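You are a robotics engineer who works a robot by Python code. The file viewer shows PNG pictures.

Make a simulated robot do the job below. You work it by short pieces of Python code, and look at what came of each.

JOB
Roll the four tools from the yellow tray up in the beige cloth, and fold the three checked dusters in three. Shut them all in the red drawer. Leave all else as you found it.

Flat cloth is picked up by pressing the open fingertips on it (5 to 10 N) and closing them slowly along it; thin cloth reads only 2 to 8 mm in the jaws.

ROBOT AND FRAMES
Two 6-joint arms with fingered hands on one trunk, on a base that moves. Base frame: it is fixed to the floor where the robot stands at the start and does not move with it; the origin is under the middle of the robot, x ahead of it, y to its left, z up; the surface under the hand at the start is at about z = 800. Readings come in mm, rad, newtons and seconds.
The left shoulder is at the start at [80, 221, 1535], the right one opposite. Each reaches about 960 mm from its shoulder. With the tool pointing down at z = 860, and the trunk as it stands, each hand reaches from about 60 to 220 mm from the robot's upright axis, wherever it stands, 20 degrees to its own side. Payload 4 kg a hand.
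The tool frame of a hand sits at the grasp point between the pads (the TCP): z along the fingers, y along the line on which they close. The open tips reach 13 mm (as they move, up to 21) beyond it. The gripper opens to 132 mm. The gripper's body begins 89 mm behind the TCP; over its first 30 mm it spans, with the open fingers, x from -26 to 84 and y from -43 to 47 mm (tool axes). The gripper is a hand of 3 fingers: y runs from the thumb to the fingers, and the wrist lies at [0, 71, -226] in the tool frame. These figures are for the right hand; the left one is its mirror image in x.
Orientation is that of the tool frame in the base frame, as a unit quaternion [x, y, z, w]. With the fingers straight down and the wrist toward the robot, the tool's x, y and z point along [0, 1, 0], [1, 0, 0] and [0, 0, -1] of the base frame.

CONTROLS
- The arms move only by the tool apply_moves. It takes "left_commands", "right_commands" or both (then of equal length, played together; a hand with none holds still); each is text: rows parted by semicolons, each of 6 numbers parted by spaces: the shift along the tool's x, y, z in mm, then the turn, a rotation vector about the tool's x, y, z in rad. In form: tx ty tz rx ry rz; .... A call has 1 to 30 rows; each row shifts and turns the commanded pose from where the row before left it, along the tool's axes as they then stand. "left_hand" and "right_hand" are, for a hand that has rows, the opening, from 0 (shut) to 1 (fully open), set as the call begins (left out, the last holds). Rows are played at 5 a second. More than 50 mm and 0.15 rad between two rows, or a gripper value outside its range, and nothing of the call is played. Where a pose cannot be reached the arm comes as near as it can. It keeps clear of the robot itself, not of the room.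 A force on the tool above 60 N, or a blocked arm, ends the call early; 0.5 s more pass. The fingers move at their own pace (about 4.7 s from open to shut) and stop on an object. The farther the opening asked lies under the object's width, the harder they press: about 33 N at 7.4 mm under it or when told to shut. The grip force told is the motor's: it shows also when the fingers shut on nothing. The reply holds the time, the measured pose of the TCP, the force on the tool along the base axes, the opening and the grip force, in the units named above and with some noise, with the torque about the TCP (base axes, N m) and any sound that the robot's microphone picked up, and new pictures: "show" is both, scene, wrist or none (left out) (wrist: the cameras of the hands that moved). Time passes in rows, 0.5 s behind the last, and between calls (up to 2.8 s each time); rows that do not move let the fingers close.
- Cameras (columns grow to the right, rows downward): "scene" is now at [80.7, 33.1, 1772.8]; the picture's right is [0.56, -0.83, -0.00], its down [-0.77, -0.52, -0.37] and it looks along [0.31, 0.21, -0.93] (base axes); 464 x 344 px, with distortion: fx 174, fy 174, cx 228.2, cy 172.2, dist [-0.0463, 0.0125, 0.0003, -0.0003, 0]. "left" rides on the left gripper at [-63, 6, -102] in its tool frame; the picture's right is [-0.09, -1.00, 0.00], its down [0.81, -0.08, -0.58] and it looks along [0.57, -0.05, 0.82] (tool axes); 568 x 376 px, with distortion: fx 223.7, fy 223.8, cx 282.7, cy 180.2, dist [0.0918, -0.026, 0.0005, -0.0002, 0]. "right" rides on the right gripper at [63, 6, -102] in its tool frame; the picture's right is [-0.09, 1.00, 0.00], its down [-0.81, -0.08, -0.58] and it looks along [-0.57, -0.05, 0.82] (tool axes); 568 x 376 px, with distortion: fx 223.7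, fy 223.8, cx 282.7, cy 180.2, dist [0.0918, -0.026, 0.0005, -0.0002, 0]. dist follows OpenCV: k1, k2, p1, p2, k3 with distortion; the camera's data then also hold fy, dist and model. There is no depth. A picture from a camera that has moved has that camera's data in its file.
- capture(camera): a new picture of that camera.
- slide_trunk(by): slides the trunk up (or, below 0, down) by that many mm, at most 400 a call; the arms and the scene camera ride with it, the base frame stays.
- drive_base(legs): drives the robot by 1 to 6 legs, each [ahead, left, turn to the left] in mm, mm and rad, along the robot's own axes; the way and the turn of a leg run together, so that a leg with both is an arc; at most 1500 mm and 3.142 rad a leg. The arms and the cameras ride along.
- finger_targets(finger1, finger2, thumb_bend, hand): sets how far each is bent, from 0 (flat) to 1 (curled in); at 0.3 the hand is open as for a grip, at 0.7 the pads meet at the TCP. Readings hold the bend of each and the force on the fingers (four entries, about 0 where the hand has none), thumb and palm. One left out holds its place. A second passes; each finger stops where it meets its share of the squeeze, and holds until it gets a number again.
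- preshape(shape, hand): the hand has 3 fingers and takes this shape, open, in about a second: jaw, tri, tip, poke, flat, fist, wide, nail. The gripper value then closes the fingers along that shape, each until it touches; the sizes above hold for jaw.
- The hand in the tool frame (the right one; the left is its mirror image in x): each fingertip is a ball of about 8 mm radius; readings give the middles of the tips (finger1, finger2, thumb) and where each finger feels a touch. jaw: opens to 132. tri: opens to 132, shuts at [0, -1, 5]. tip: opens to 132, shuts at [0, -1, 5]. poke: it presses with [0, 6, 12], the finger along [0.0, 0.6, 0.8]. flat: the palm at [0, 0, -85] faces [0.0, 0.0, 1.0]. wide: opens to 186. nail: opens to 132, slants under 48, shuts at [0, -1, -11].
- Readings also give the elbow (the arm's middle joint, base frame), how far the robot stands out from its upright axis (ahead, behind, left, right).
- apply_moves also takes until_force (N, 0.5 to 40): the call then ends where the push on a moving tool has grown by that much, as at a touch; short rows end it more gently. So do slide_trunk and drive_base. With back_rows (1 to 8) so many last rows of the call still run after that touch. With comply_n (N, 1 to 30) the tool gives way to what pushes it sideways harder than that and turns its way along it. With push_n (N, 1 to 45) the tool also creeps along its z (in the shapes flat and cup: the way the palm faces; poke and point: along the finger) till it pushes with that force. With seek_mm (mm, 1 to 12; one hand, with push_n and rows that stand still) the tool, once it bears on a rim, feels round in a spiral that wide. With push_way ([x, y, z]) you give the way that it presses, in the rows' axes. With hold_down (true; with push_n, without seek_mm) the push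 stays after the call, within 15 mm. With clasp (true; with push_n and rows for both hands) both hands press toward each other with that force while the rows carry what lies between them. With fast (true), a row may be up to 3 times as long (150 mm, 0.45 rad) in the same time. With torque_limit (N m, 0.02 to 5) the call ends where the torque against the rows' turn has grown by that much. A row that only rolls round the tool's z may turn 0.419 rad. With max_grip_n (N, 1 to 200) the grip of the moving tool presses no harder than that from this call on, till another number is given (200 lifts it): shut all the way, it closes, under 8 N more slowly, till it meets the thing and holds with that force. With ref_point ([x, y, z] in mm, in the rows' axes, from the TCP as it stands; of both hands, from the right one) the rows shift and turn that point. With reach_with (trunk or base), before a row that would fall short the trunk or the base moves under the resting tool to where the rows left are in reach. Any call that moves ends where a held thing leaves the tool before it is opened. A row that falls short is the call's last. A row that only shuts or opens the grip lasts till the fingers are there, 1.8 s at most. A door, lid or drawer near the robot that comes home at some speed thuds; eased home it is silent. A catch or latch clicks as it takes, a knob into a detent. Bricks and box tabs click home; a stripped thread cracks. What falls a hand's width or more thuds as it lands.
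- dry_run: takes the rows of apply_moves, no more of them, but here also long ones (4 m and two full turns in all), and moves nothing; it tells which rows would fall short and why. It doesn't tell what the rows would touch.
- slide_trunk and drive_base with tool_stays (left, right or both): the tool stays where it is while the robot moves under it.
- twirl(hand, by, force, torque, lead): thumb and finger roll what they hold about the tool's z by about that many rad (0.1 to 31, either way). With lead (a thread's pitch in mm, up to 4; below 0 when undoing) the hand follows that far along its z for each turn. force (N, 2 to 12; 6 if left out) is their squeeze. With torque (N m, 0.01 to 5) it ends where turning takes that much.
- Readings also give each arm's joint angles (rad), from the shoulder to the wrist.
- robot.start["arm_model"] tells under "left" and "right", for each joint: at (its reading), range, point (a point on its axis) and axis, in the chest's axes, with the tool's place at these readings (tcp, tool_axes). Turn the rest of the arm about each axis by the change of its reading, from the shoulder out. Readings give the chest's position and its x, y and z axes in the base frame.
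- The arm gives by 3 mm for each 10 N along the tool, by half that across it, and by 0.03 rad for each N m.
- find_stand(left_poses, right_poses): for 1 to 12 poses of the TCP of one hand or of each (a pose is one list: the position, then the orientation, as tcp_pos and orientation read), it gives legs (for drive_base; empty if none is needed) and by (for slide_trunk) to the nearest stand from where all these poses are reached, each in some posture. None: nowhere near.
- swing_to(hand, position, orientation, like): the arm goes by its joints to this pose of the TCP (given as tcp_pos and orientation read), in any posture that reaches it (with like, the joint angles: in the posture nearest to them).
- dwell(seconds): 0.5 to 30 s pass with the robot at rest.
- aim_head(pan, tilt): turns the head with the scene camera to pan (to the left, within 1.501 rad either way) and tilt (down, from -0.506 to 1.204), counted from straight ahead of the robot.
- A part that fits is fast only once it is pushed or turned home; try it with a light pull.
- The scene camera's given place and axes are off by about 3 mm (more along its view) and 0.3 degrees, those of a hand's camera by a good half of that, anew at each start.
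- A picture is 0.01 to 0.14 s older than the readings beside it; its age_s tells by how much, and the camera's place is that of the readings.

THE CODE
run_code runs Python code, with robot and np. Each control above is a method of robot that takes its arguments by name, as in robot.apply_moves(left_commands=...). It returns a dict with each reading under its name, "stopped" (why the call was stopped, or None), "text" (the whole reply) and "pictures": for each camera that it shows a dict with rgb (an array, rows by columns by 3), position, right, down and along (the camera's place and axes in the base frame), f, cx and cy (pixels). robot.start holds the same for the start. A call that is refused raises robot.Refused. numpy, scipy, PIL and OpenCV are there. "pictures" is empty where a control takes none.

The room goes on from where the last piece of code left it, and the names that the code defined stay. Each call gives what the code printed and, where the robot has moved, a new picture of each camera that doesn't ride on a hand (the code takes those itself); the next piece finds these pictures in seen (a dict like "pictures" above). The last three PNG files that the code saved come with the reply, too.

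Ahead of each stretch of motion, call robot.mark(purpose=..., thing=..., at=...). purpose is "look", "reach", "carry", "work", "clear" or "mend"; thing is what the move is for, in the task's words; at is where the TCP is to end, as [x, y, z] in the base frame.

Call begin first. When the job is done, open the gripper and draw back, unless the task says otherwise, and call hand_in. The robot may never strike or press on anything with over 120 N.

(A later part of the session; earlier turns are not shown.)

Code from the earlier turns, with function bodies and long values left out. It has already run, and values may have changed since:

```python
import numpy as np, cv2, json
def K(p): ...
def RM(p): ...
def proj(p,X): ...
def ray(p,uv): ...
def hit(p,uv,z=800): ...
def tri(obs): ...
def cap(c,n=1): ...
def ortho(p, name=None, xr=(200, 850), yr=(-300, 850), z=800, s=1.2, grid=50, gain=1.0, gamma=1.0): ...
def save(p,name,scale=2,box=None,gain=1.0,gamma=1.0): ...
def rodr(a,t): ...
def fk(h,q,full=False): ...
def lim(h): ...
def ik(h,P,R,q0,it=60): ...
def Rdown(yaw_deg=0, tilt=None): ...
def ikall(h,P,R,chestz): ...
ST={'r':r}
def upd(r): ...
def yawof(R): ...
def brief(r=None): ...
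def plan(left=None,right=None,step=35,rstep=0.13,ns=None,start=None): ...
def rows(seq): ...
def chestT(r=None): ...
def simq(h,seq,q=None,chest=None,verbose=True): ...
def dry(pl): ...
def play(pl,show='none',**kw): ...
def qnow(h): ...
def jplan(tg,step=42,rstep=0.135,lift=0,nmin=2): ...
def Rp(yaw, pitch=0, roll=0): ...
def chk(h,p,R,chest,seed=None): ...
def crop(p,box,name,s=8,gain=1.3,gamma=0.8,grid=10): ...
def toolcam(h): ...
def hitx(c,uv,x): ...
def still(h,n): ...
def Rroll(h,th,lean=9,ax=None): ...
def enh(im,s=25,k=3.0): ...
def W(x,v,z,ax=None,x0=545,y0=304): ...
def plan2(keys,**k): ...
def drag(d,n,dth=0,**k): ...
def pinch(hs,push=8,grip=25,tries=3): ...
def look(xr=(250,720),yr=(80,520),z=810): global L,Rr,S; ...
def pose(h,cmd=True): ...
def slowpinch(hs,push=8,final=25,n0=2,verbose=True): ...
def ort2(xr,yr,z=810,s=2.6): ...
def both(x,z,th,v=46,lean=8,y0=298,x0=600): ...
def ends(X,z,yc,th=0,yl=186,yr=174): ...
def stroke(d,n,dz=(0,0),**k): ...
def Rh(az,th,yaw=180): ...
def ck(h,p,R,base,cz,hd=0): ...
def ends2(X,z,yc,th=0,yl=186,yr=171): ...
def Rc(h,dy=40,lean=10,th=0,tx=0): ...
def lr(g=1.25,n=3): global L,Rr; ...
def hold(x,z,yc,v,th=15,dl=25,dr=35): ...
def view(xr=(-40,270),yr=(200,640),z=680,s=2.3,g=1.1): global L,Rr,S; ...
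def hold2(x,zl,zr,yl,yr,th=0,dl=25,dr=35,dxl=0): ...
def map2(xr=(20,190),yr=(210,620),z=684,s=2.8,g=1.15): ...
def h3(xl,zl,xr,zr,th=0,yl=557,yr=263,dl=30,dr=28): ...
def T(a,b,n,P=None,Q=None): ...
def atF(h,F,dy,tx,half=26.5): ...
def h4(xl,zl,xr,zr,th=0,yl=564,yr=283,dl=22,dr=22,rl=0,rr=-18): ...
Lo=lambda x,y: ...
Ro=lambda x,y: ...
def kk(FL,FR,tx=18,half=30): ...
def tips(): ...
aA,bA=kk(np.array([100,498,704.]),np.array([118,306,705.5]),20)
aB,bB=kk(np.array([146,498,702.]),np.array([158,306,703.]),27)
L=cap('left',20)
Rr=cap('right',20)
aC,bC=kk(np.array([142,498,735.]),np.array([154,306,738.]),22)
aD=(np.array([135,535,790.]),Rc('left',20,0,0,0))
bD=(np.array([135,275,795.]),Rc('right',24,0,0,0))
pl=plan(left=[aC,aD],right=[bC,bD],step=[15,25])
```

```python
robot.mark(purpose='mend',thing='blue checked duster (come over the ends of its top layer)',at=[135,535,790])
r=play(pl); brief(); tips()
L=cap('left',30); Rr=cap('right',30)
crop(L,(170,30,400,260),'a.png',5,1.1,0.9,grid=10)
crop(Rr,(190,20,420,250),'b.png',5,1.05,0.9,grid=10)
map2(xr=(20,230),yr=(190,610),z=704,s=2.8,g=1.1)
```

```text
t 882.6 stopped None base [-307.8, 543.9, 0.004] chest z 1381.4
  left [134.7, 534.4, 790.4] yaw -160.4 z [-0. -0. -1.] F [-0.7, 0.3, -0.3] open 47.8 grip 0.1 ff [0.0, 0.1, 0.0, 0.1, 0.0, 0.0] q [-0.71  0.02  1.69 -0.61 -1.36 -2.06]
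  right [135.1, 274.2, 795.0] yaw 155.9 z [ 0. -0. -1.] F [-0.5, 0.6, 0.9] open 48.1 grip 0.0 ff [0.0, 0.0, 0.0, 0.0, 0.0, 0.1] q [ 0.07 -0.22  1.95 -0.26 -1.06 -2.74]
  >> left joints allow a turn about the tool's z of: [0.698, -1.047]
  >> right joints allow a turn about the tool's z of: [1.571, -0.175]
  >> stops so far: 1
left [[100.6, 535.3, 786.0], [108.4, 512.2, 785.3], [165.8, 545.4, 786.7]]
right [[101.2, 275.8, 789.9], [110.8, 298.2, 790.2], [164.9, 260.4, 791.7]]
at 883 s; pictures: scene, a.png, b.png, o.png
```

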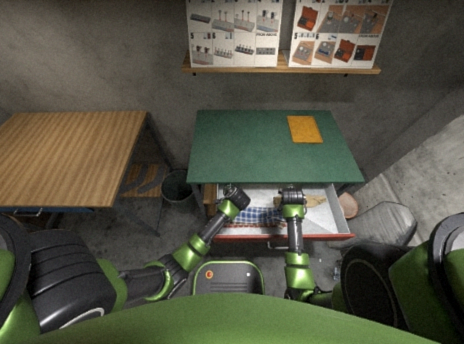

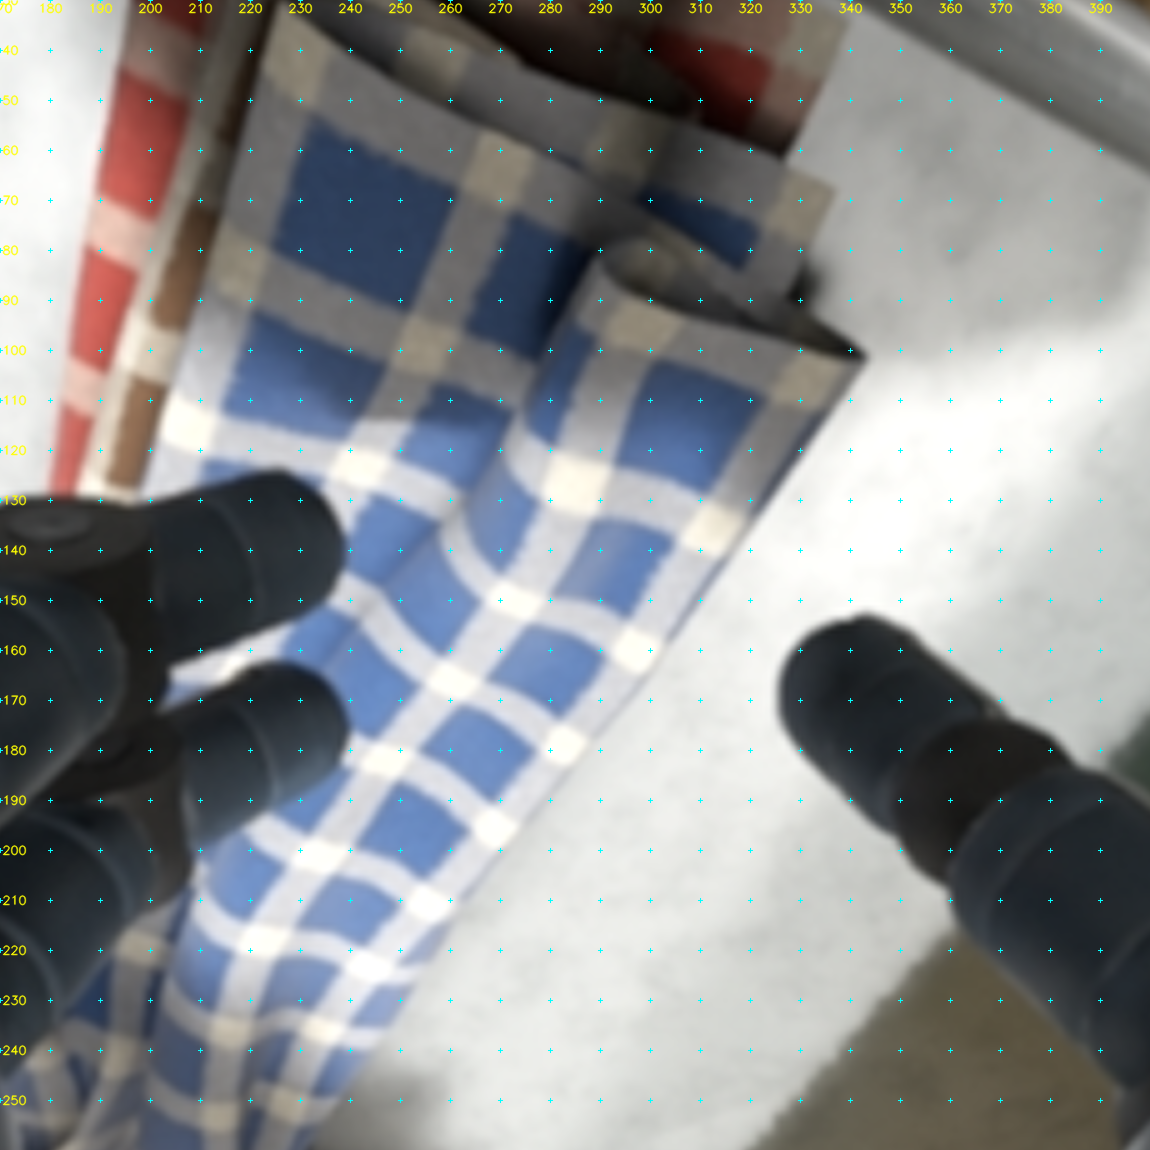

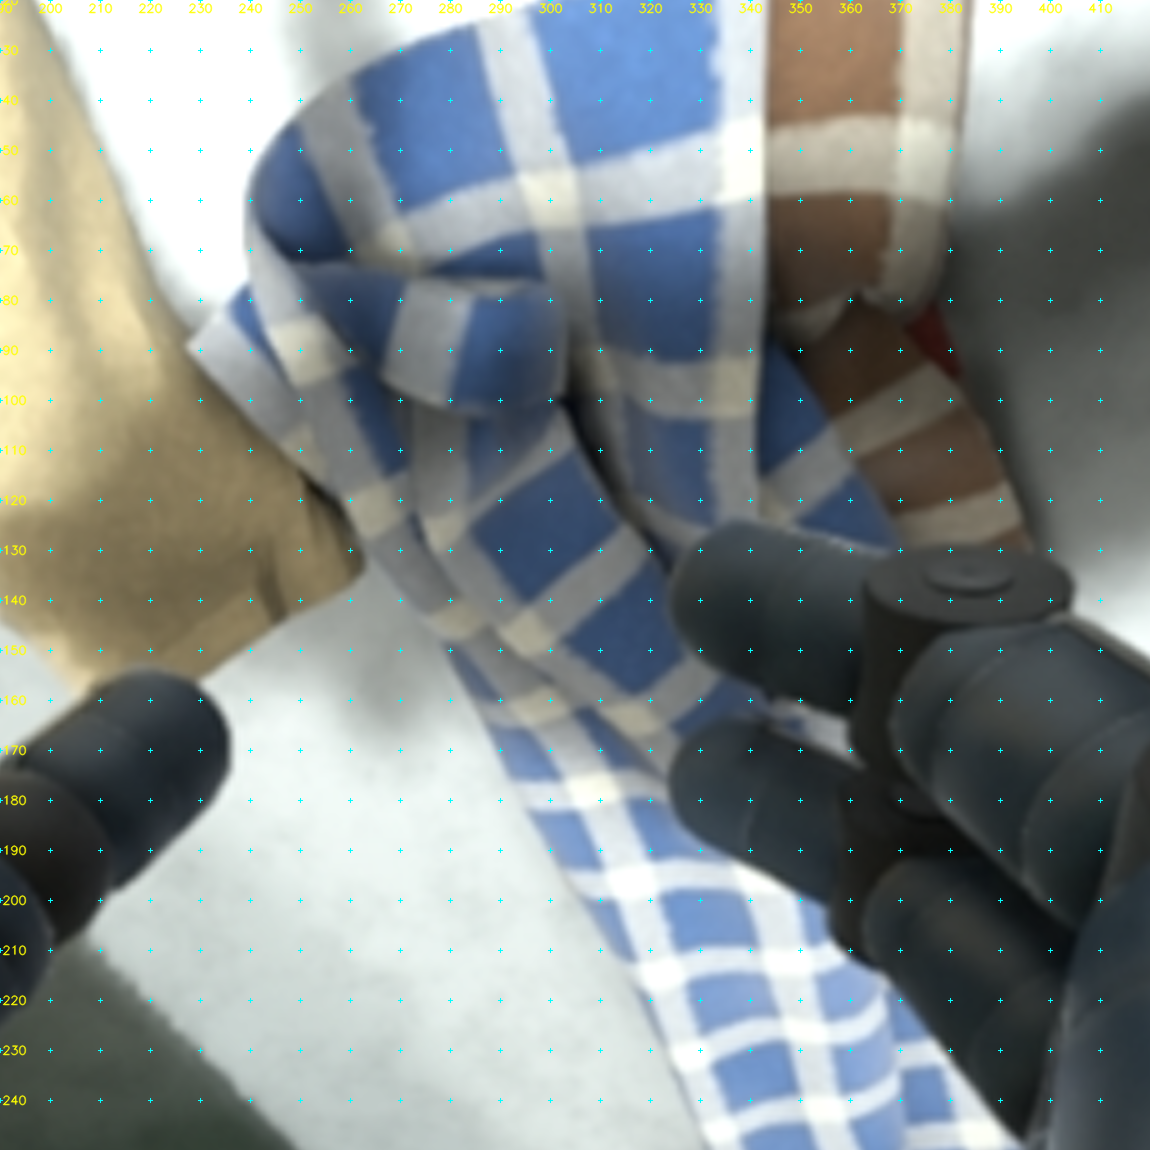

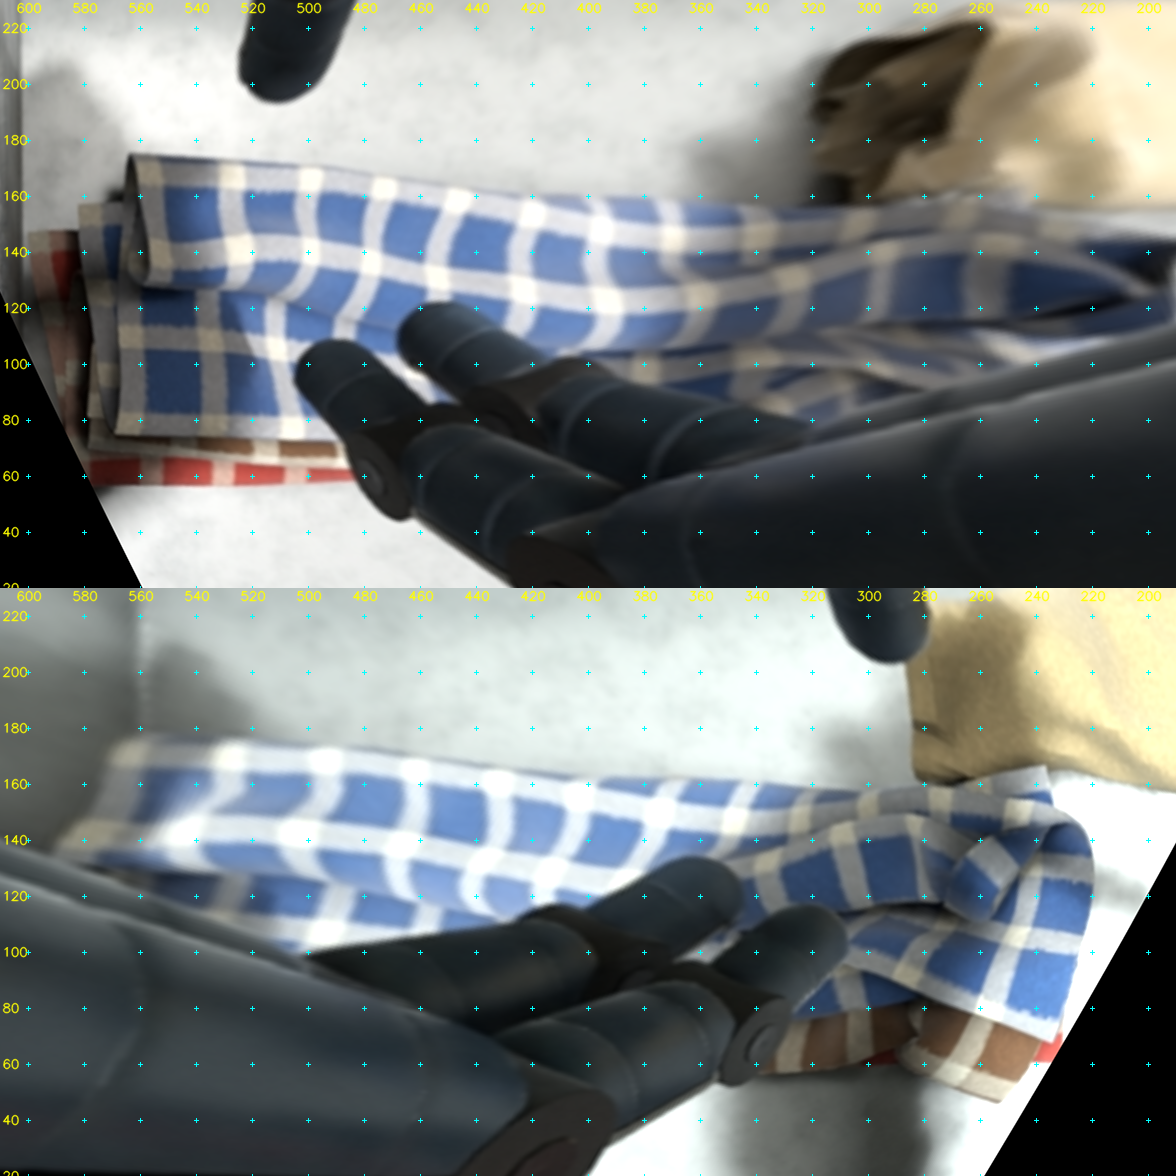

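```python
Lp1=[(298,96),(285,127),(273,150),(261,166),(248,182),(234,201),(222,218),(216,236),(213,253)]
Lp2=[(331,105),(313,136),(297,160),(283,179),(269,196),(256,211),(245,223),(234,236),(227,251)]
Rp2={8:(299,162),7:(309,178),6:(316,196),5:(322,214),4:(328,231),3:(334,245)}
Rp1={8:(317,163),5:(349,212),4:(352,228),3:(356,243)}
for off in (0,1,-1):
    print('off',off)
    for k,uv in Rp2.items():
        if 0<=k+off<9: T(uv,Lp2[k+off],'p2 c%d'%(k+off))
    for k,uv in Rp1.items():
        if 0<=k+off<9: T(uv,Lp1[k+off],'p1 c%d'%(k+off))
crop(L,(170,215,290,345),'a.png',8,1.3,0.8,grid=10)
crop(Rr,(290,170,420,310),'b.png',8,1.0,1.1,grid=10)
```

```text
off 0
p2 c8 [147. 329. 697.] [0.8 0.6]
p2 c7 [148. 356. 692.] [1.1 0.9]
p2 c6 [152. 384. 692.] [0.6 0.5]
p2 c5 [157. 411. 694.] [0.7 0.7]
p2 c4 [162. 440. 696.] [0.8 0.9]
p2 c3 [166. 469. 697.] [0.5 0.6]
p1 c8 [130. 333. 708.] [0.9 0.7]
p1 c5 [127. 419. 699.] [0.2 0.2]
p1 c4 [133. 449. 697.] [0.6 0.7]
p1 c3 [138. 475. 699.] [0.5 0.7]
off 1
p2 c8 [145. 345. 709.] [0.6 0.5]
p2 c7 [147. 371. 706.] [2.6 2.3]
p2 c6 [152. 399. 707.] [2.6 2.6]
p2 c5 [156. 424. 710.] [2.6 2.8]
p2 c4 [160. 451. 711.] [2.  2.4]
p1 c6 [124. 404. 714.] [2. 2.]
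p1 c5 [129. 431. 712.] [2.6 2.8]
p1 c4 [134. 459. 711.] [2.4 3. ]
off -1
p2 c7 [151. 340. 679.] [1.3 1.1]
p2 c6 [154. 367. 676.] [1.1 0.9]
p2 c5 [159. 396. 677.] [1.5 1.5]
p2 c4 [164. 427. 678.] [1.2 1.3]
p2 c3 [169. 458. 680.] [0.8 1. ]
p2 c2 [172. 488. 682.] [0.5 0.7]
p1 c7 [130. 343. 691.] [3.9 3.1]
p1 c4 [132. 438. 681.] [2.  2.2]
p1 c3 [138. 465. 683.] [1.4 1.7]
p1 c2 [142. 491. 687.] [0.8 1.1]
at 883 s; pictures: a.png, b.png
```

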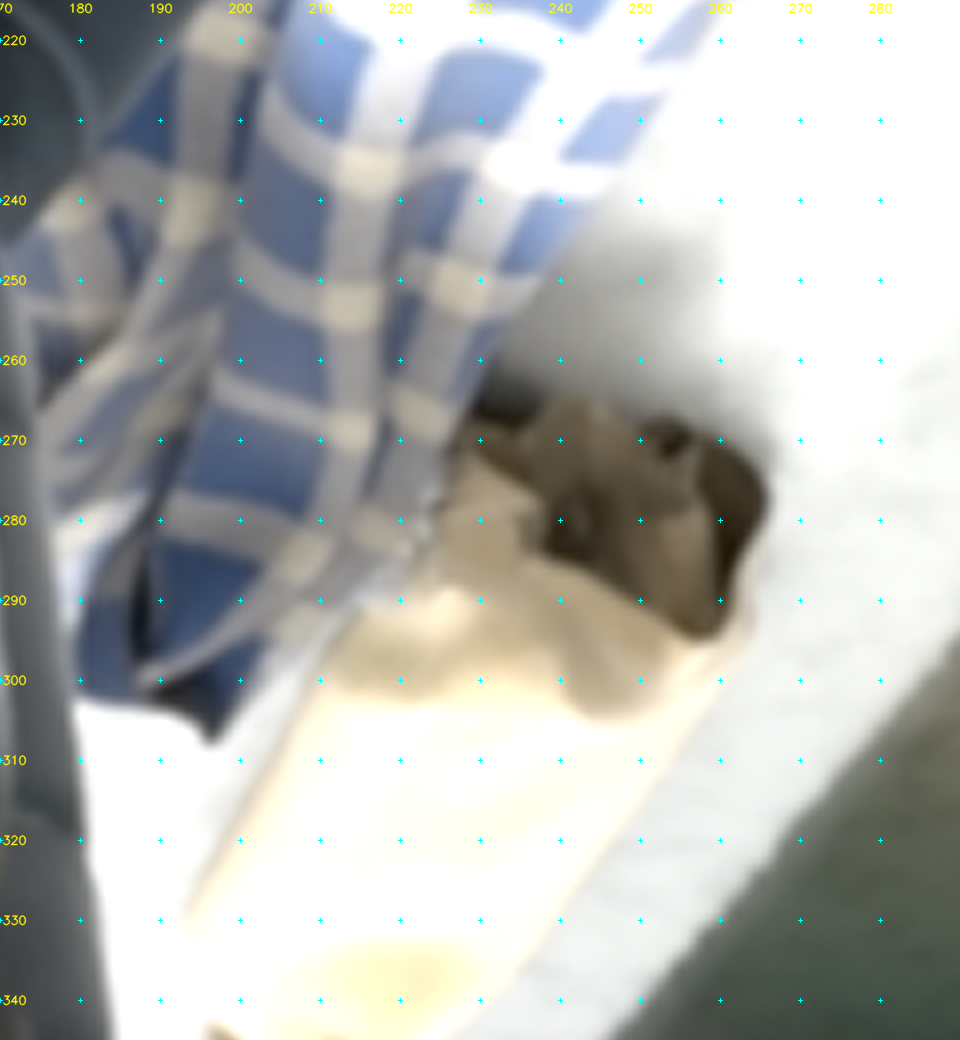

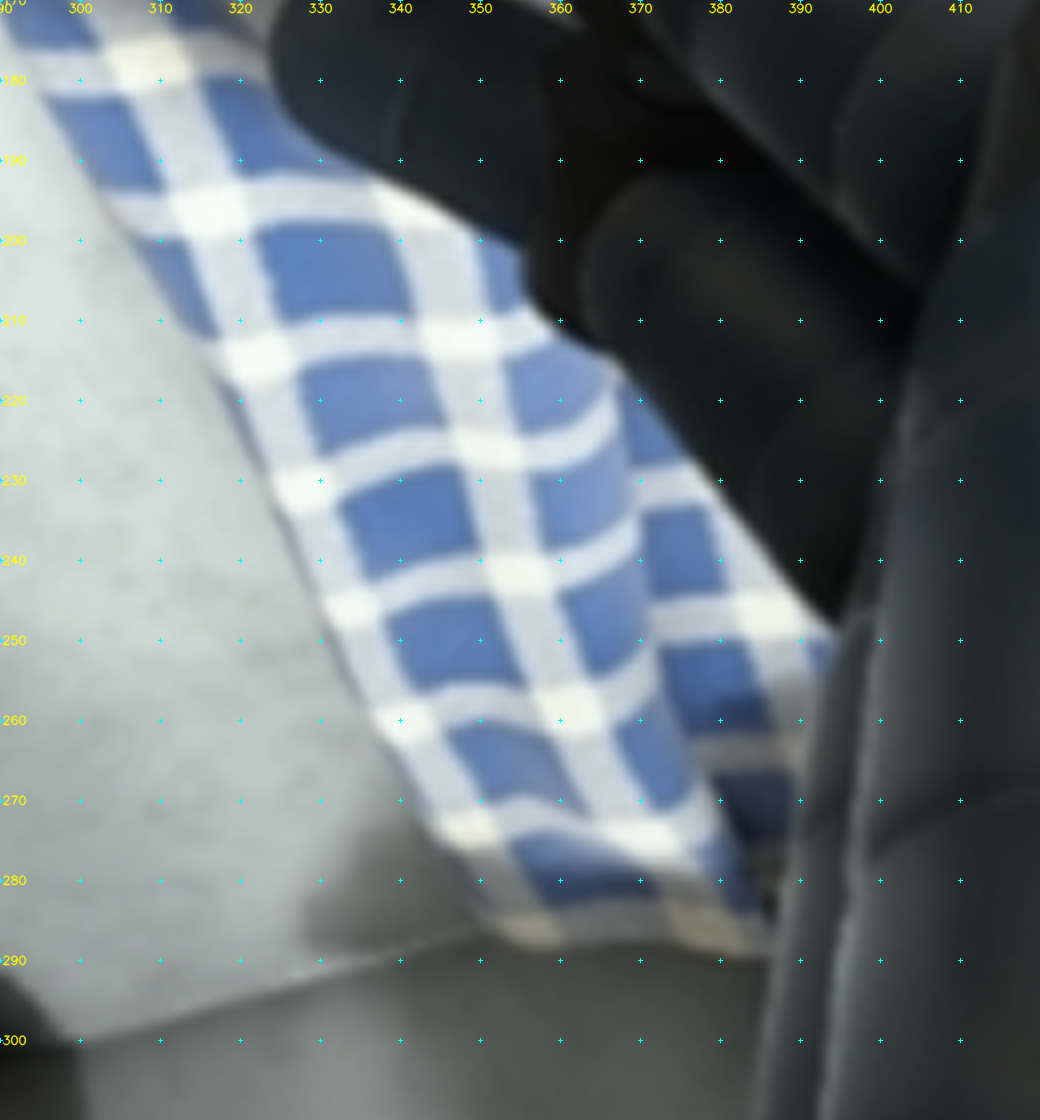

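```python
for n,a,b in [('p1 c0',(378,286),(298,96)),('p1 c1',(370,274.5),(285,127)),('p1 c2',(361,259),(273,150)),('p1 c3',(355,242),(261,166)),
              ('p2 c0',(356,286),(331,105)),('p2 c1',(348,273.5),(313,136)),('p2 c2',(340.5,260),(297,160)),
              ('p1 c8',(317,163),(213.5,253.5)),('p1 c9',(295,147),(213.5,268.5)),('p1 c10',(279,127),(208.5,284.5)),
              ('p2 c9',(281,145),(222.5,266.5)),('p2 c10',(265,122),(217.5,281)),('p2 c11',(251,90),(207,293)),
              ('mid +1 c3',(387,247),(226,143)),('roll corner',(262,134),(228,269))]:
    T(a,b,n)
```

```text
p1 c0 [139. 555. 716.] [0.9 1.6]
p1 c1 [141. 528. 713.] [0.8 1.4]
p1 c2 [141. 500. 706.] [1.  1.4]
p1 c3 [139. 474. 698.] [0.7 0.9]
p2 c0 [169. 558. 706.] [1.1 2.1]
p2 c1 [169. 527. 704.] [0.9 1.5]
p2 c2 [168. 497. 701.] [0.9 1.3]
p1 c8 [131. 333. 709.] [0.5 0.3]
p1 c9 [140. 306. 711.] [1.5 1. ]
p1 c10 [142. 280. 718.] [1.2 0.7]
p2 c9 [152. 301. 702.] [1.9 1.3]
p2 c10 [153. 273. 707.] [0.8 0.5]
p2 c11 [147. 245. 712.] [1.6 0.9]
mid +1 c3 [102. 490. 708.] [3.1 4.3]
roll corner [163. 286. 694.] [2.6 1.7]
at 883 s; pictures: none, as the robot has not moved
```

```python
aE=(np.array([144,540,717.5]),Rc('left',15,0,0,0)); bE=(np.array([139,296,715.]),Rc('right',22,0,0,3))
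up=lambda a,d:(a[0]+np.array(d,float),a[1])
pl=plan(left=[up(aE,[0,0,30]),aE],right=[up(bE,[0,0,30]),bE],step=[16,8]); dry(pl)
# later path, reach test only
for dyR,txR in ((22,3),(28,3),(28,10)):
    dry(plan(left=[aE,(np.array([130,545,770.]),aE[1]),(np.array([55,545,775.]),aE[1]),(np.array([55,545,745.]),aE[1]),(np.array([100,545,712.]),aE[1])],
         right=[bE,(np.array([130,290,770.]),bE[1]),(np.array([55,290,775.]),Rc('right',dyR,0,0,txR)),(np.array([55,290,745.]),Rc('right',dyR,0,0,txR)),(np.array([100,290,712.]),bE[1])],step=40))
```

```text
every row is in reach
left fingertips at the last pose, as now bent (base frame): [[110.0, 544.0, 712.0], [117.0, 521.0, 712.0], [176.0, 549.0, 713.0]]
right fingertips at the last pose, as now bent (base frame): [[105.0, 297.0, 708.0], [114.0, 320.0, 709.0], [169.0, 284.0, 713.0]]
every row is in reach
left fingertips at the last pose, as now bent (base frame): [[66.0, 549.0, 706.0], [73.0, 525.0, 706.0], [132.0, 554.0, 708.0]]
right fingertips at the last pose, as now bent (base frame): [[66.0, 291.0, 705.0], [75.0, 314.0, 706.0], [130.0, 278.0, 710.0]]
every row is in reach
left fingertips at the last pose, as now bent (base frame): [[66.0, 549.0, 706.0], [73.0, 525.0, 706.0], [132.0, 554.0, 708.0]]
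right fingertips at the last pose, as now bent (base frame): [[66.0, 291.0, 706.0], [75.0, 314.0, 706.0], [130.0, 278.0, 710.0]]
every row is in reach
left fingertips at the last pose, as now bent (base frame): [[66.0, 549.0, 706.0], [73.0, 525.0, 706.0], [132.0, 554.0, 708.0]]
right fingertips at the last pose, as now bent (base frame): [[66.0, 291.0, 706.0], [75.0, 314.0, 706.0], [130.0, 278.0, 710.0]]
at 883 s; pictures: scene
```

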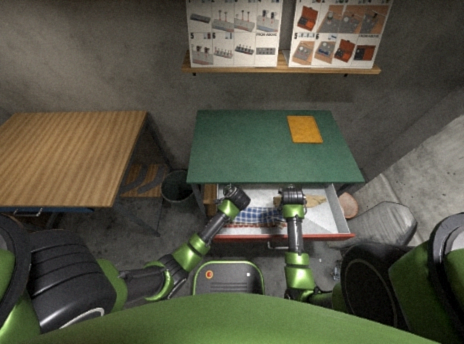

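```python
robot.mark(purpose='mend',thing='blue checked duster (pinch the crest of its top layer)',at=[144,540,717.5])
r=play(pl,left_hand=0.30,right_hand=0.22); brief(); tips()
lr(1.3,10)
```

```text
t 884.6 stopped None base [-307.8, 543.9, 0.004] chest z 1381.4
  left [144.3, 540.3, 717.0] yaw -164.8 z [ 0.  0. -1.] F [-0.7, 1.0, 0.5] open 38.6 grip 0.1 ff [0.0, 0.0, 0.0, 0.1, 0.0, 0.0] q [-0.68  0.04  1.46 -0.62 -1.12 -2.02]
  right [138.6, 297.1, 714.7] yaw 157.8 z [ 0.04 -0.02 -1.  ] F [-0.7, 0.9, 0.6] open 28.4 grip 0.1 ff [0.0, 0.0, 0.0, 0.0, 0.1, 0.0] q [-0.01 -0.22  1.7  -0.37 -0.81 -2.58]
  >> left joints allow a turn about the tool's z of: [0.698, -1.745]
  >> right joints allow a turn about the tool's z of: [2.094, -0.175]
  >> stops so far: 1
left [[114.0, 544.6, 712.6], [121.5, 521.9, 711.7], [172.3, 548.3, 713.9]]
right [[114.7, 294.3, 709.3], [122.9, 316.6, 708.3], [160.6, 287.6, 711.9]]
at 885 s; pictures: scene, lr.png
```

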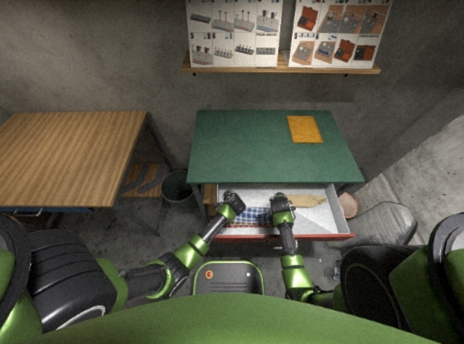

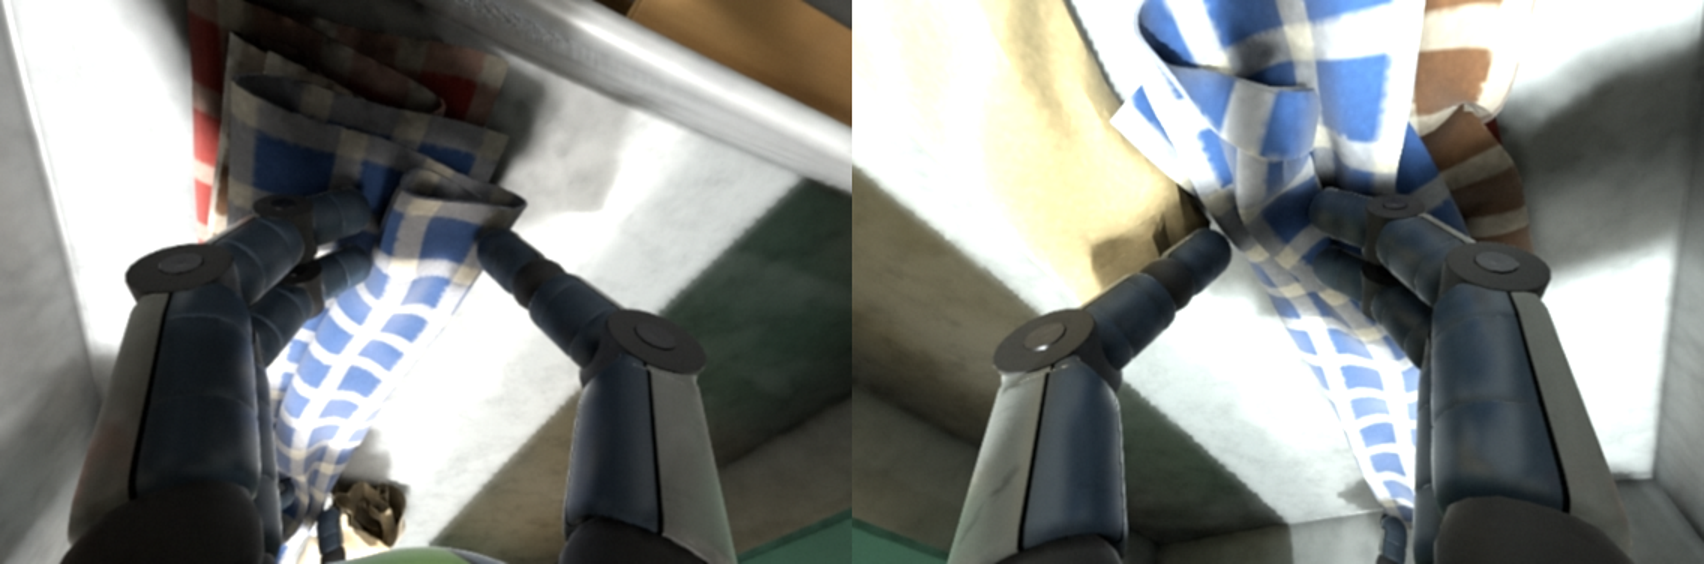

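```python
pl=plan(left=[up(aE,[0,0,-2.5])]*2,right=[up(bE,[0,0,-1.5])]*2,ns=[2,8])
r=play(pl,left_hand=0.0,right_hand=0.0,max_grip_n=7); brief(); tips()
lr(1.3,10)
```

```text
t 887.1 stopped None base [-307.8, 543.9, 0.004] chest z 1381.4
  left [144.1, 539.8, 715.5] yaw -164.8 z [ 0.  0. -1.] F [-0.8, -0.1, 1.2] open 0.0 grip 7.0 ff [0.0, 0.1, 0.0, 0.1, 0.0, 0.0] q [-0.68  0.04  1.45 -0.62 -1.12 -2.02]
  right [139.2, 296.5, 713.7] yaw 158.3 z [ 0.05 -0.01 -1.  ] F [-0.8, 1.1, 1.2] open 0.0 grip 7.3 ff [0.0, 0.0, 0.0, 0.1, 0.0, 0.0] q [-0.   -0.23  1.7  -0.36 -0.79 -2.59]
  >> left joints allow a turn about the tool's z of: [0.698, -1.745]
  >> right joints allow a turn about the tool's z of: [2.094, -0.175]
  >> stops so far: 1
left [[136.0, 549.8, 711.1], [142.7, 526.8, 708.7], [150.6, 541.7, 710.2]]
right [[133.6, 286.0, 707.7], [142.4, 308.0, 708.2], [143.0, 295.7, 709.8]]
at 887 s; pictures: scene, lr.png
```

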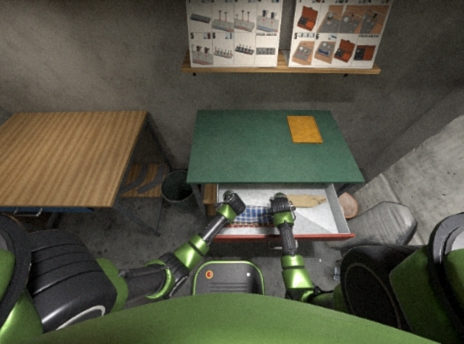

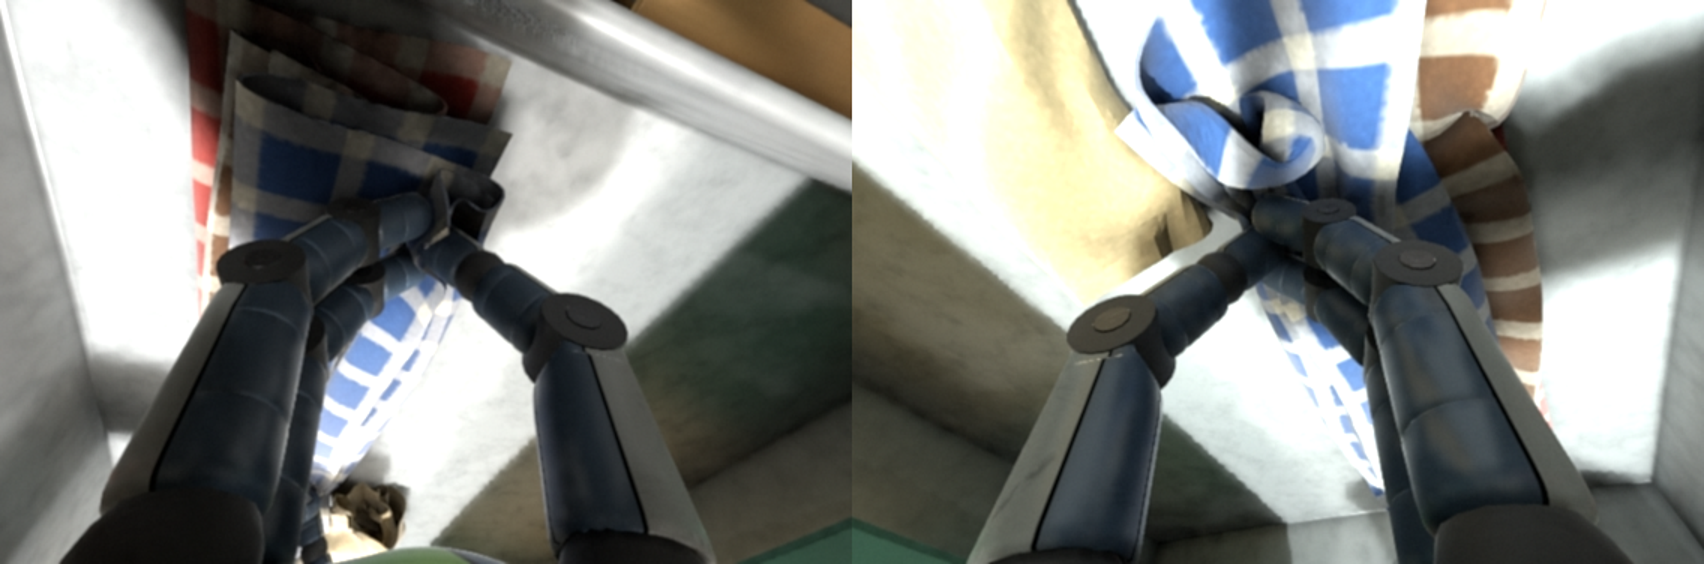

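```python
L=cap('left',30); Rr=cap('right',30)
crop(L,(230,80,360,210),'a.png',8,2.6,0.7,grid=10)
crop(Rr,(170,30,350,230),'b.png',6,1.8,0.7,grid=10)
print(ST['r']['left_bend'],ST['r']['right_bend'],ST['r']['left_fingertips'],ST['r']['right_fingertips'])
```

```text
[0.71, 0.7, 0.7] [0.72, 0.72, 0.7] [[-11.8, 5.2, 4.4], [12.2, 4.8, 6.8], [-0.1, -6.8, 5.3]] [[11.9, 1.6, 5.9], [-11.8, 1.6, 5.5], [-0.6, -3.6, 4.1]]
at 887 s; pictures: a.png, b.png
```

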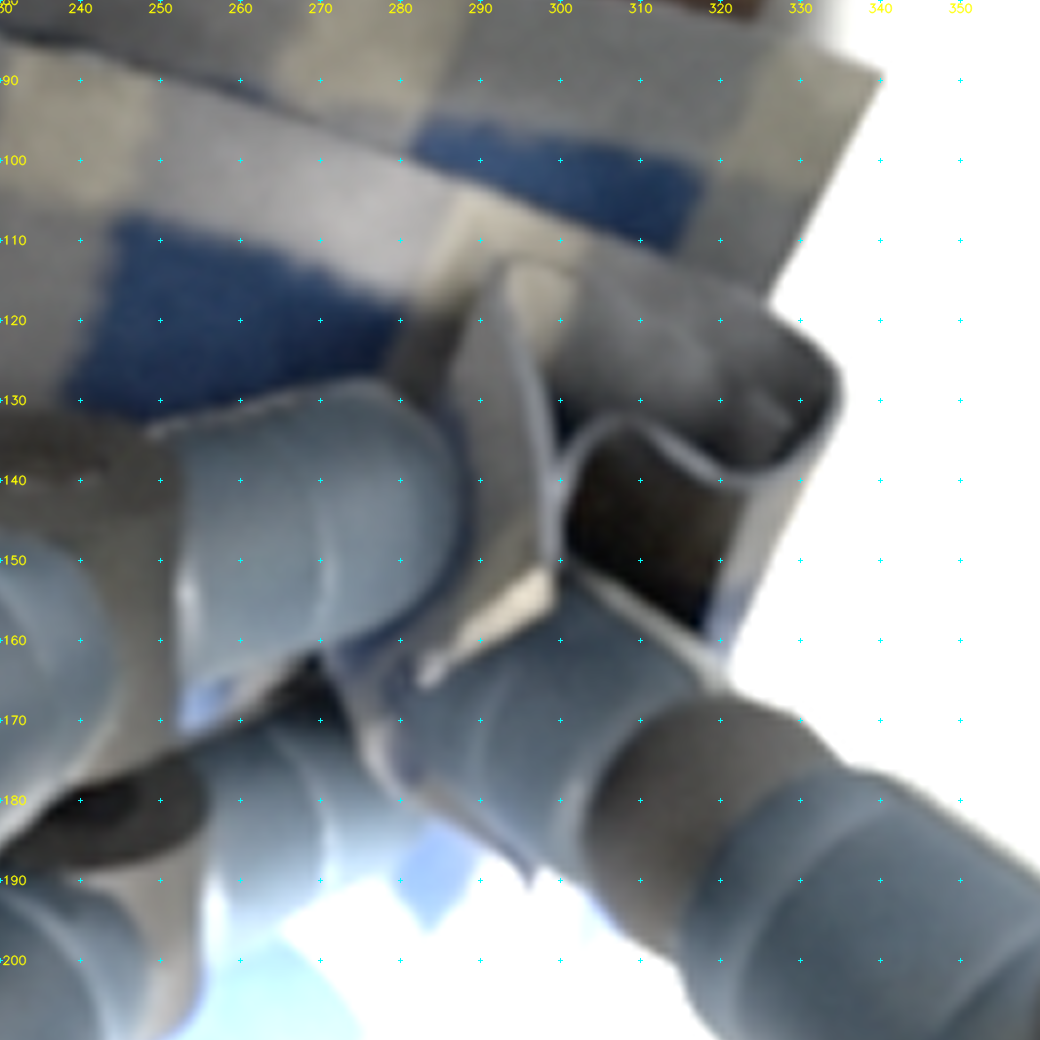

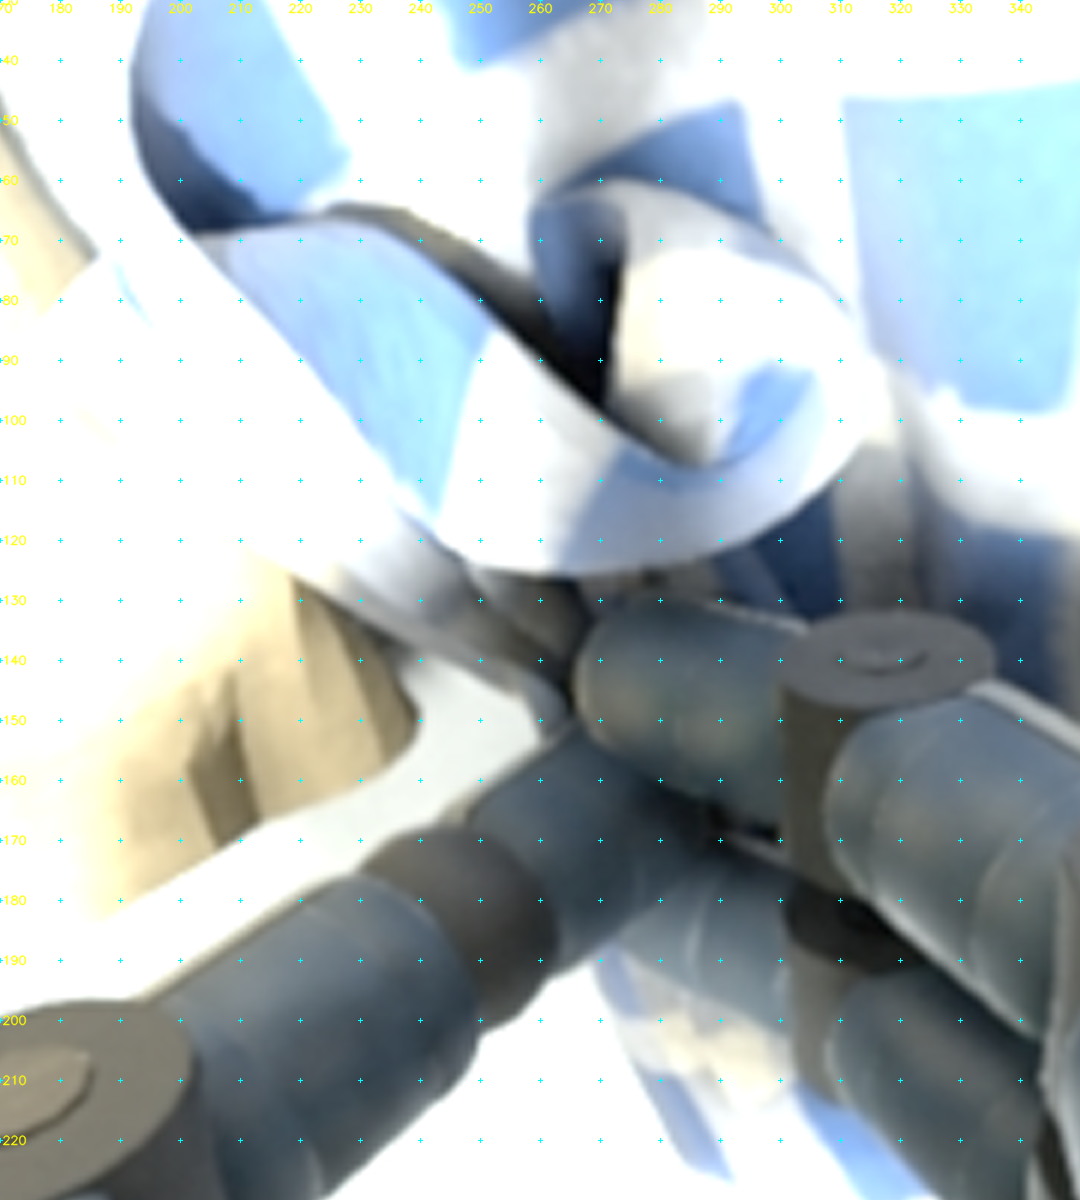

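```python
p0,R0_=pose('right',False)
def camat(P,p0,R0,p1,R1):
    Q=dict(P); M=R1@R0.T
    Q['position']=p1+M@(np.array(P['position'])-p0)
    for k in ('right','down','along'): Q[k]=M@np.array(P[k])
    return Q
Ch=camat(Rr,p0,R0_,np.array([135.1,274.2,795.0]),Rc('right',24.1,0,0,0))
Cp=camat(Rr,p0,R0_,np.array([138.6,297.1,714.7]),Rc('right',22.2,0,0,2.7))
for n,a,b in [('p1 edge far',(266.5,96),(253,93)),('p1 edge near',(278,101),(265,103)),('arc',(288,102),(285,107)),('curl corner',(301,78),(309,60)),('p2 c11',(251,90),(232,83)),('bottom corner',(227.5,89.5),(173,81)),('mid corner c',(338,52),(355,12))]:
    X,e=tri([(Ch,np.array(a,float)),(Cp,np.array(b,float))]); print(n,np.round(X),np.round(e,1))
Lh=camat(L,*pose('left',False),np.array([134.7,534.4,790.4]),Rc('left',19.6,0,0,0))
for n,a,b in [('p1 end',(272,99),(189,300)),('p1 end2',(278,101),(189,300)),('far end',(240,62),(196.5,307.5))]:
    X,e=tri([(Ch,np.array(a,float)),(Lh,np.array(b,float))]); print(n,np.round(X),np.round(e,1))
```

```text
p1 edge far [152. 268. 645.] [0.  0.1]
p1 edge near [138. 270. 685.] [0.4 0.6]
arc [134. 283. 657.] [1.2 1.8]
curl corner [109. 257. 713.] [2.3 4.3]
p2 c11 [166. 257. 633.] [0.1 0.1]
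bottom corner [167. 238. 704.] [1.1 1.9]
mid corner c [ 84. 253. 714.] [ 5.2 10.6]
p1 end [129. 255. 730.] [6.9 3.6]
p1 end2 [127. 258. 731.] [4.7 2.5]
far end [141. 226. 723.] [1.9 0.9]
at 887 s; pictures: none, as the robot has not moved
```

```python
RE=Rc('right',21,0,0,2)
pl=plan(right=[(np.array([138,295,738.]),RE),(np.array([134,272,758.]),RE)],ns=[3,3]); dry(pl)
robot.mark(purpose='mend',thing='blue checked duster (pinch the loop at its right end)',at=[134,270,720])
r=play(pl,right_hand=0.28,max_grip_n=7); brief(); tips()
L=cap('left',20); Rr=cap('right',20)
crop(Rr,(190,50,370,230),'b.png',6,1.15,0.85,grid=10)
crop(L,(160,270,280,376),'a.png',8,1.3,0.8,grid=10)
```

```text
every row is in reach
right fingertips at the last pose, as now bent (base frame): [[127.0, 261.0, 752.0], [136.0, 283.0, 752.0], [137.0, 270.0, 755.0]]
t 889.0 stopped None base [-307.8, 543.9, 0.004] chest z 1381.4
  left [144.1, 539.9, 715.5] yaw -164.8 z [ 0.  0. -1.] F [-0.5, 0.2, 0.9] open 0.0 grip 6.8 ff [0.1, 0.0, 0.0, 0.1, 0.0, 0.0] q [-0.68  0.04  1.45 -0.62 -1.12 -2.02]
  right [133.7, 272.0, 757.8] yaw 159.0 z [ 0.04 -0.02 -1.  ] F [-0.8, 0.6, 0.8] open 36.8 grip 0.0 ff [0.0, 0.0, 0.0, 0.0, 0.1, 0.0] q [ 0.08 -0.25  1.85 -0.25 -0.89 -2.77]
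  >> right joints allow a turn about the tool's z of: [1.92, 0.0]
  >> stops so far: 1
left [[136.0, 549.9, 711.1], [142.7, 526.9, 708.7], [150.6, 541.8, 710.2]]
right [[105.3, 269.7, 751.9], [113.0, 292.3, 751.5], [158.9, 262.1, 755.5]]
at 889 s; pictures: scene, b.png, a.png
```

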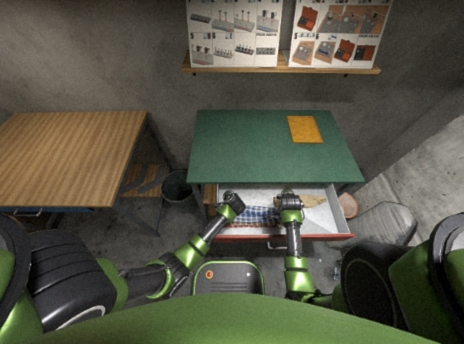

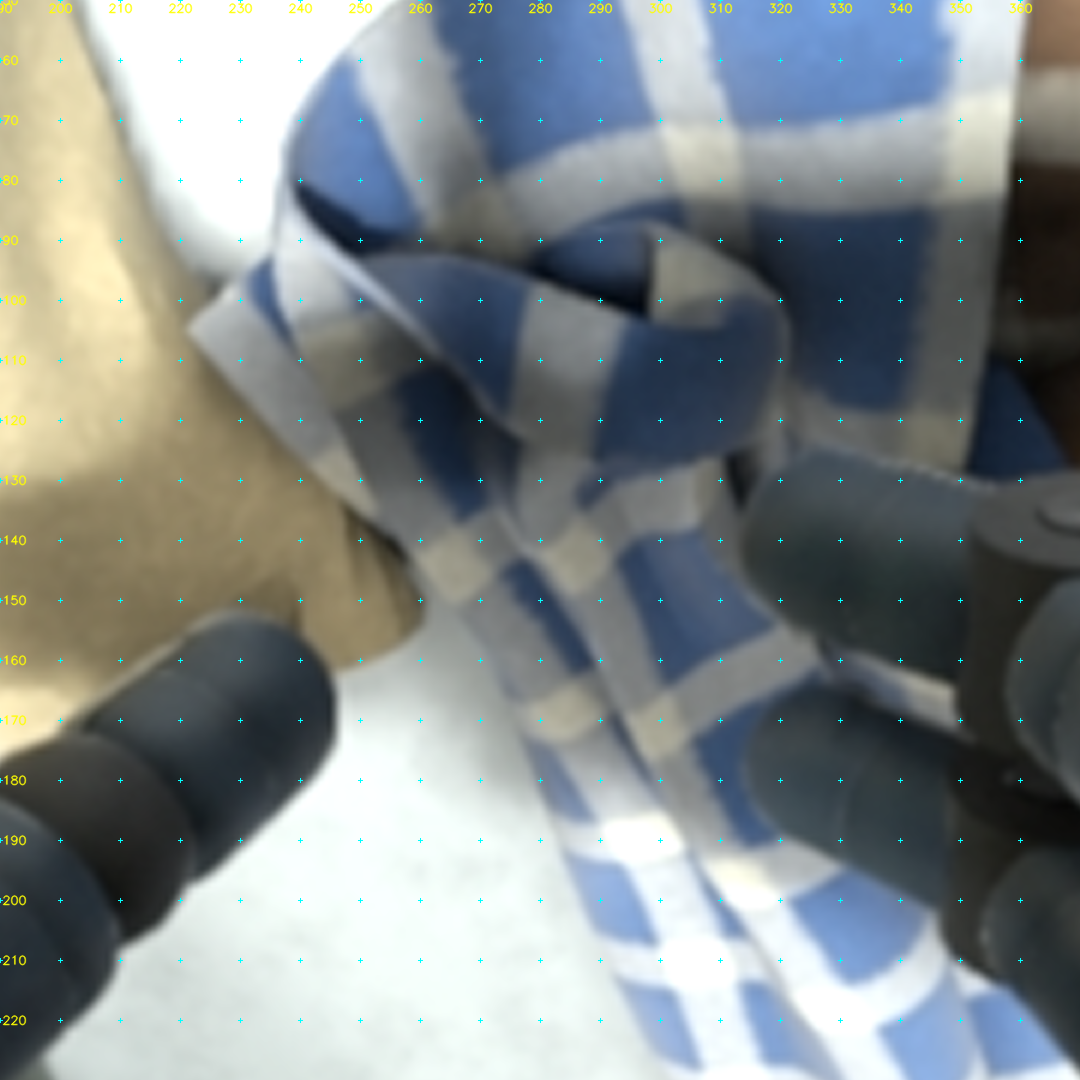

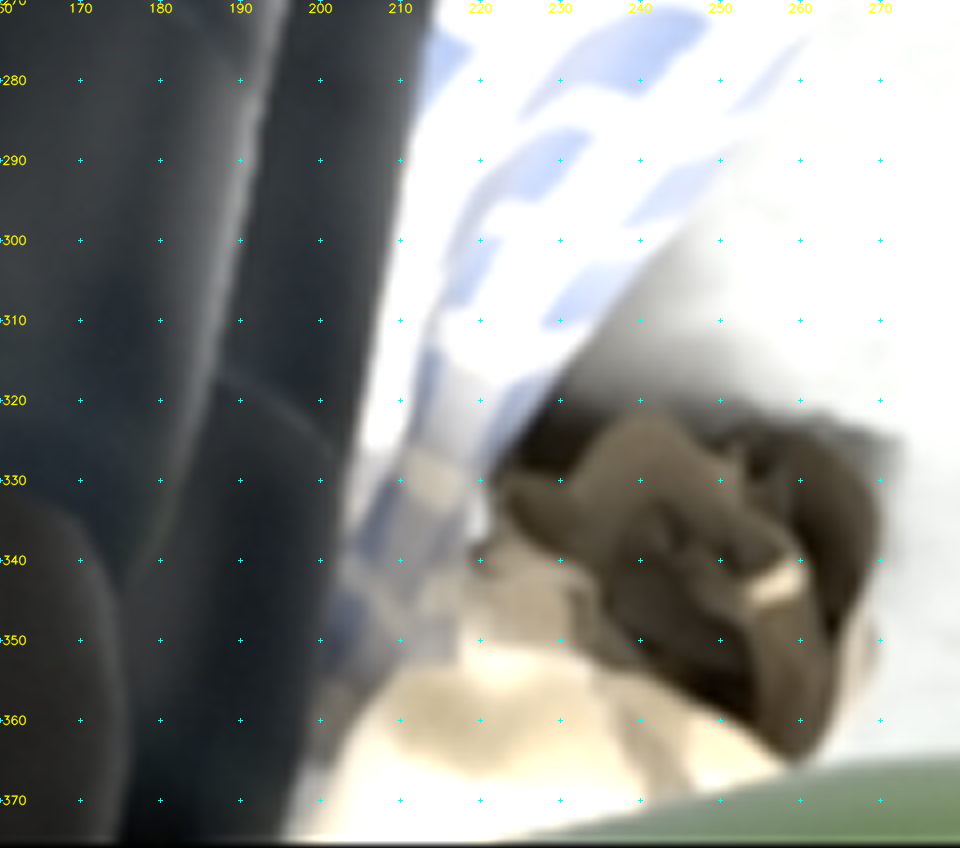

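```python
Rv1=Rr
for dy in (90,80,70):
    RF=Rc('right',dy,0,0,0); print('dy',dy)
    dry(plan(left=[(None,None),(None,None),(np.array([130,545,770.]),aE[1]),(np.array([55,545,775.]),aE[1]),(np.array([55,545,745.]),aE[1]),(np.array([100,545,712.]),aE[1])],
         right=[(np.array([128,255,765.]),RF),(np.array([128,253,728.]),RF),(np.array([125,235,780.]),RF),(np.array([55,235,785.]),RF),(np.array([55,235,755.]),RF),(np.array([100,235,720.]),RF)],step=45,rstep=0.145))
```

```text
dy 90
every row is in reach
left fingertips at the last pose, as now bent (base frame): [[91.0, 556.0, 707.0], [98.0, 533.0, 705.0], [107.0, 547.0, 707.0]]
right fingertips at the last pose, as now bent (base frame): [[87.0, 260.0, 716.0], [111.0, 261.0, 716.0], [99.0, 207.0, 717.0]]
dy 80
every row is in reach
left fingertips at the last pose, as now bent (base frame): [[91.0, 556.0, 707.0], [98.0, 533.0, 705.0], [107.0, 547.0, 707.0]]
right fingertips at the last pose, as now bent (base frame): [[83.0, 258.0, 716.0], [107.0, 263.0, 716.0], [104.0, 208.0, 717.0]]
dy 70
every row is in reach
left fingertips at the last pose, as now bent (base frame): [[91.0, 556.0, 707.0], [98.0, 533.0, 705.0], [107.0, 547.0, 707.0]]
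right fingertips at the last pose, as now bent (base frame): [[79.0, 255.0, 716.0], [101.0, 264.0, 716.0], [109.0, 209.0, 717.0]]
at 889 s; pictures: scene
```

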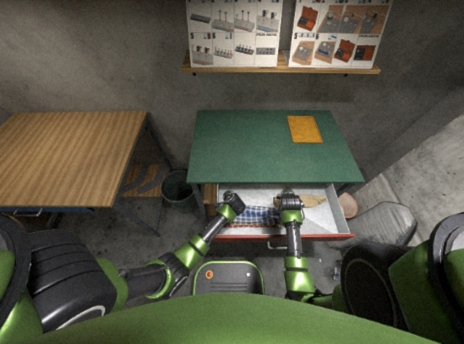

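```python
RF=Rc('right',88,0,0,0)
r=play(plan(right=[(np.array([128,255,758.]),RF)],rstep=0.14)); brief(); tips()
Rr=cap('right',30)
crop(Rr,(190,40,390,220),'b.png',6,1.3,0.8,grid=10)
```

```text
t 891.2 stopped None base [-307.8, 543.9, 0.004] chest z 1381.4
  left [144.1, 539.9, 715.4] yaw -164.8 z [ 0.  0. -1.] F [-0.9, 0.2, 0.7] open 0.0 grip 7.2 ff [0.0, 0.0, 0.1, 0.0, 0.1, 0.0] q [-0.68  0.04  1.45 -0.62 -1.12 -2.02]
  right [128.4, 254.4, 758.3] yaw 91.9 z [-0. -0. -1.] F [-0.2, 0.2, 0.9] open 36.8 grip 0.0 ff [0.0, 0.1, 0.0, 0.0, 0.1, 0.0] q [-0.   -0.08  1.7  -0.7  -1.59 -1.63]
  >> right joints allow a turn about the tool's z of: [0.698, -1.222]
  >> stops so far: 1
left [[135.7, 549.5, 709.7], [142.7, 526.9, 708.6], [150.6, 541.8, 710.1]]
right [[115.2, 279.9, 753.5], [139.0, 281.6, 753.1], [129.1, 227.5, 754.9]]
at 891 s; pictures: scene, b.png
```

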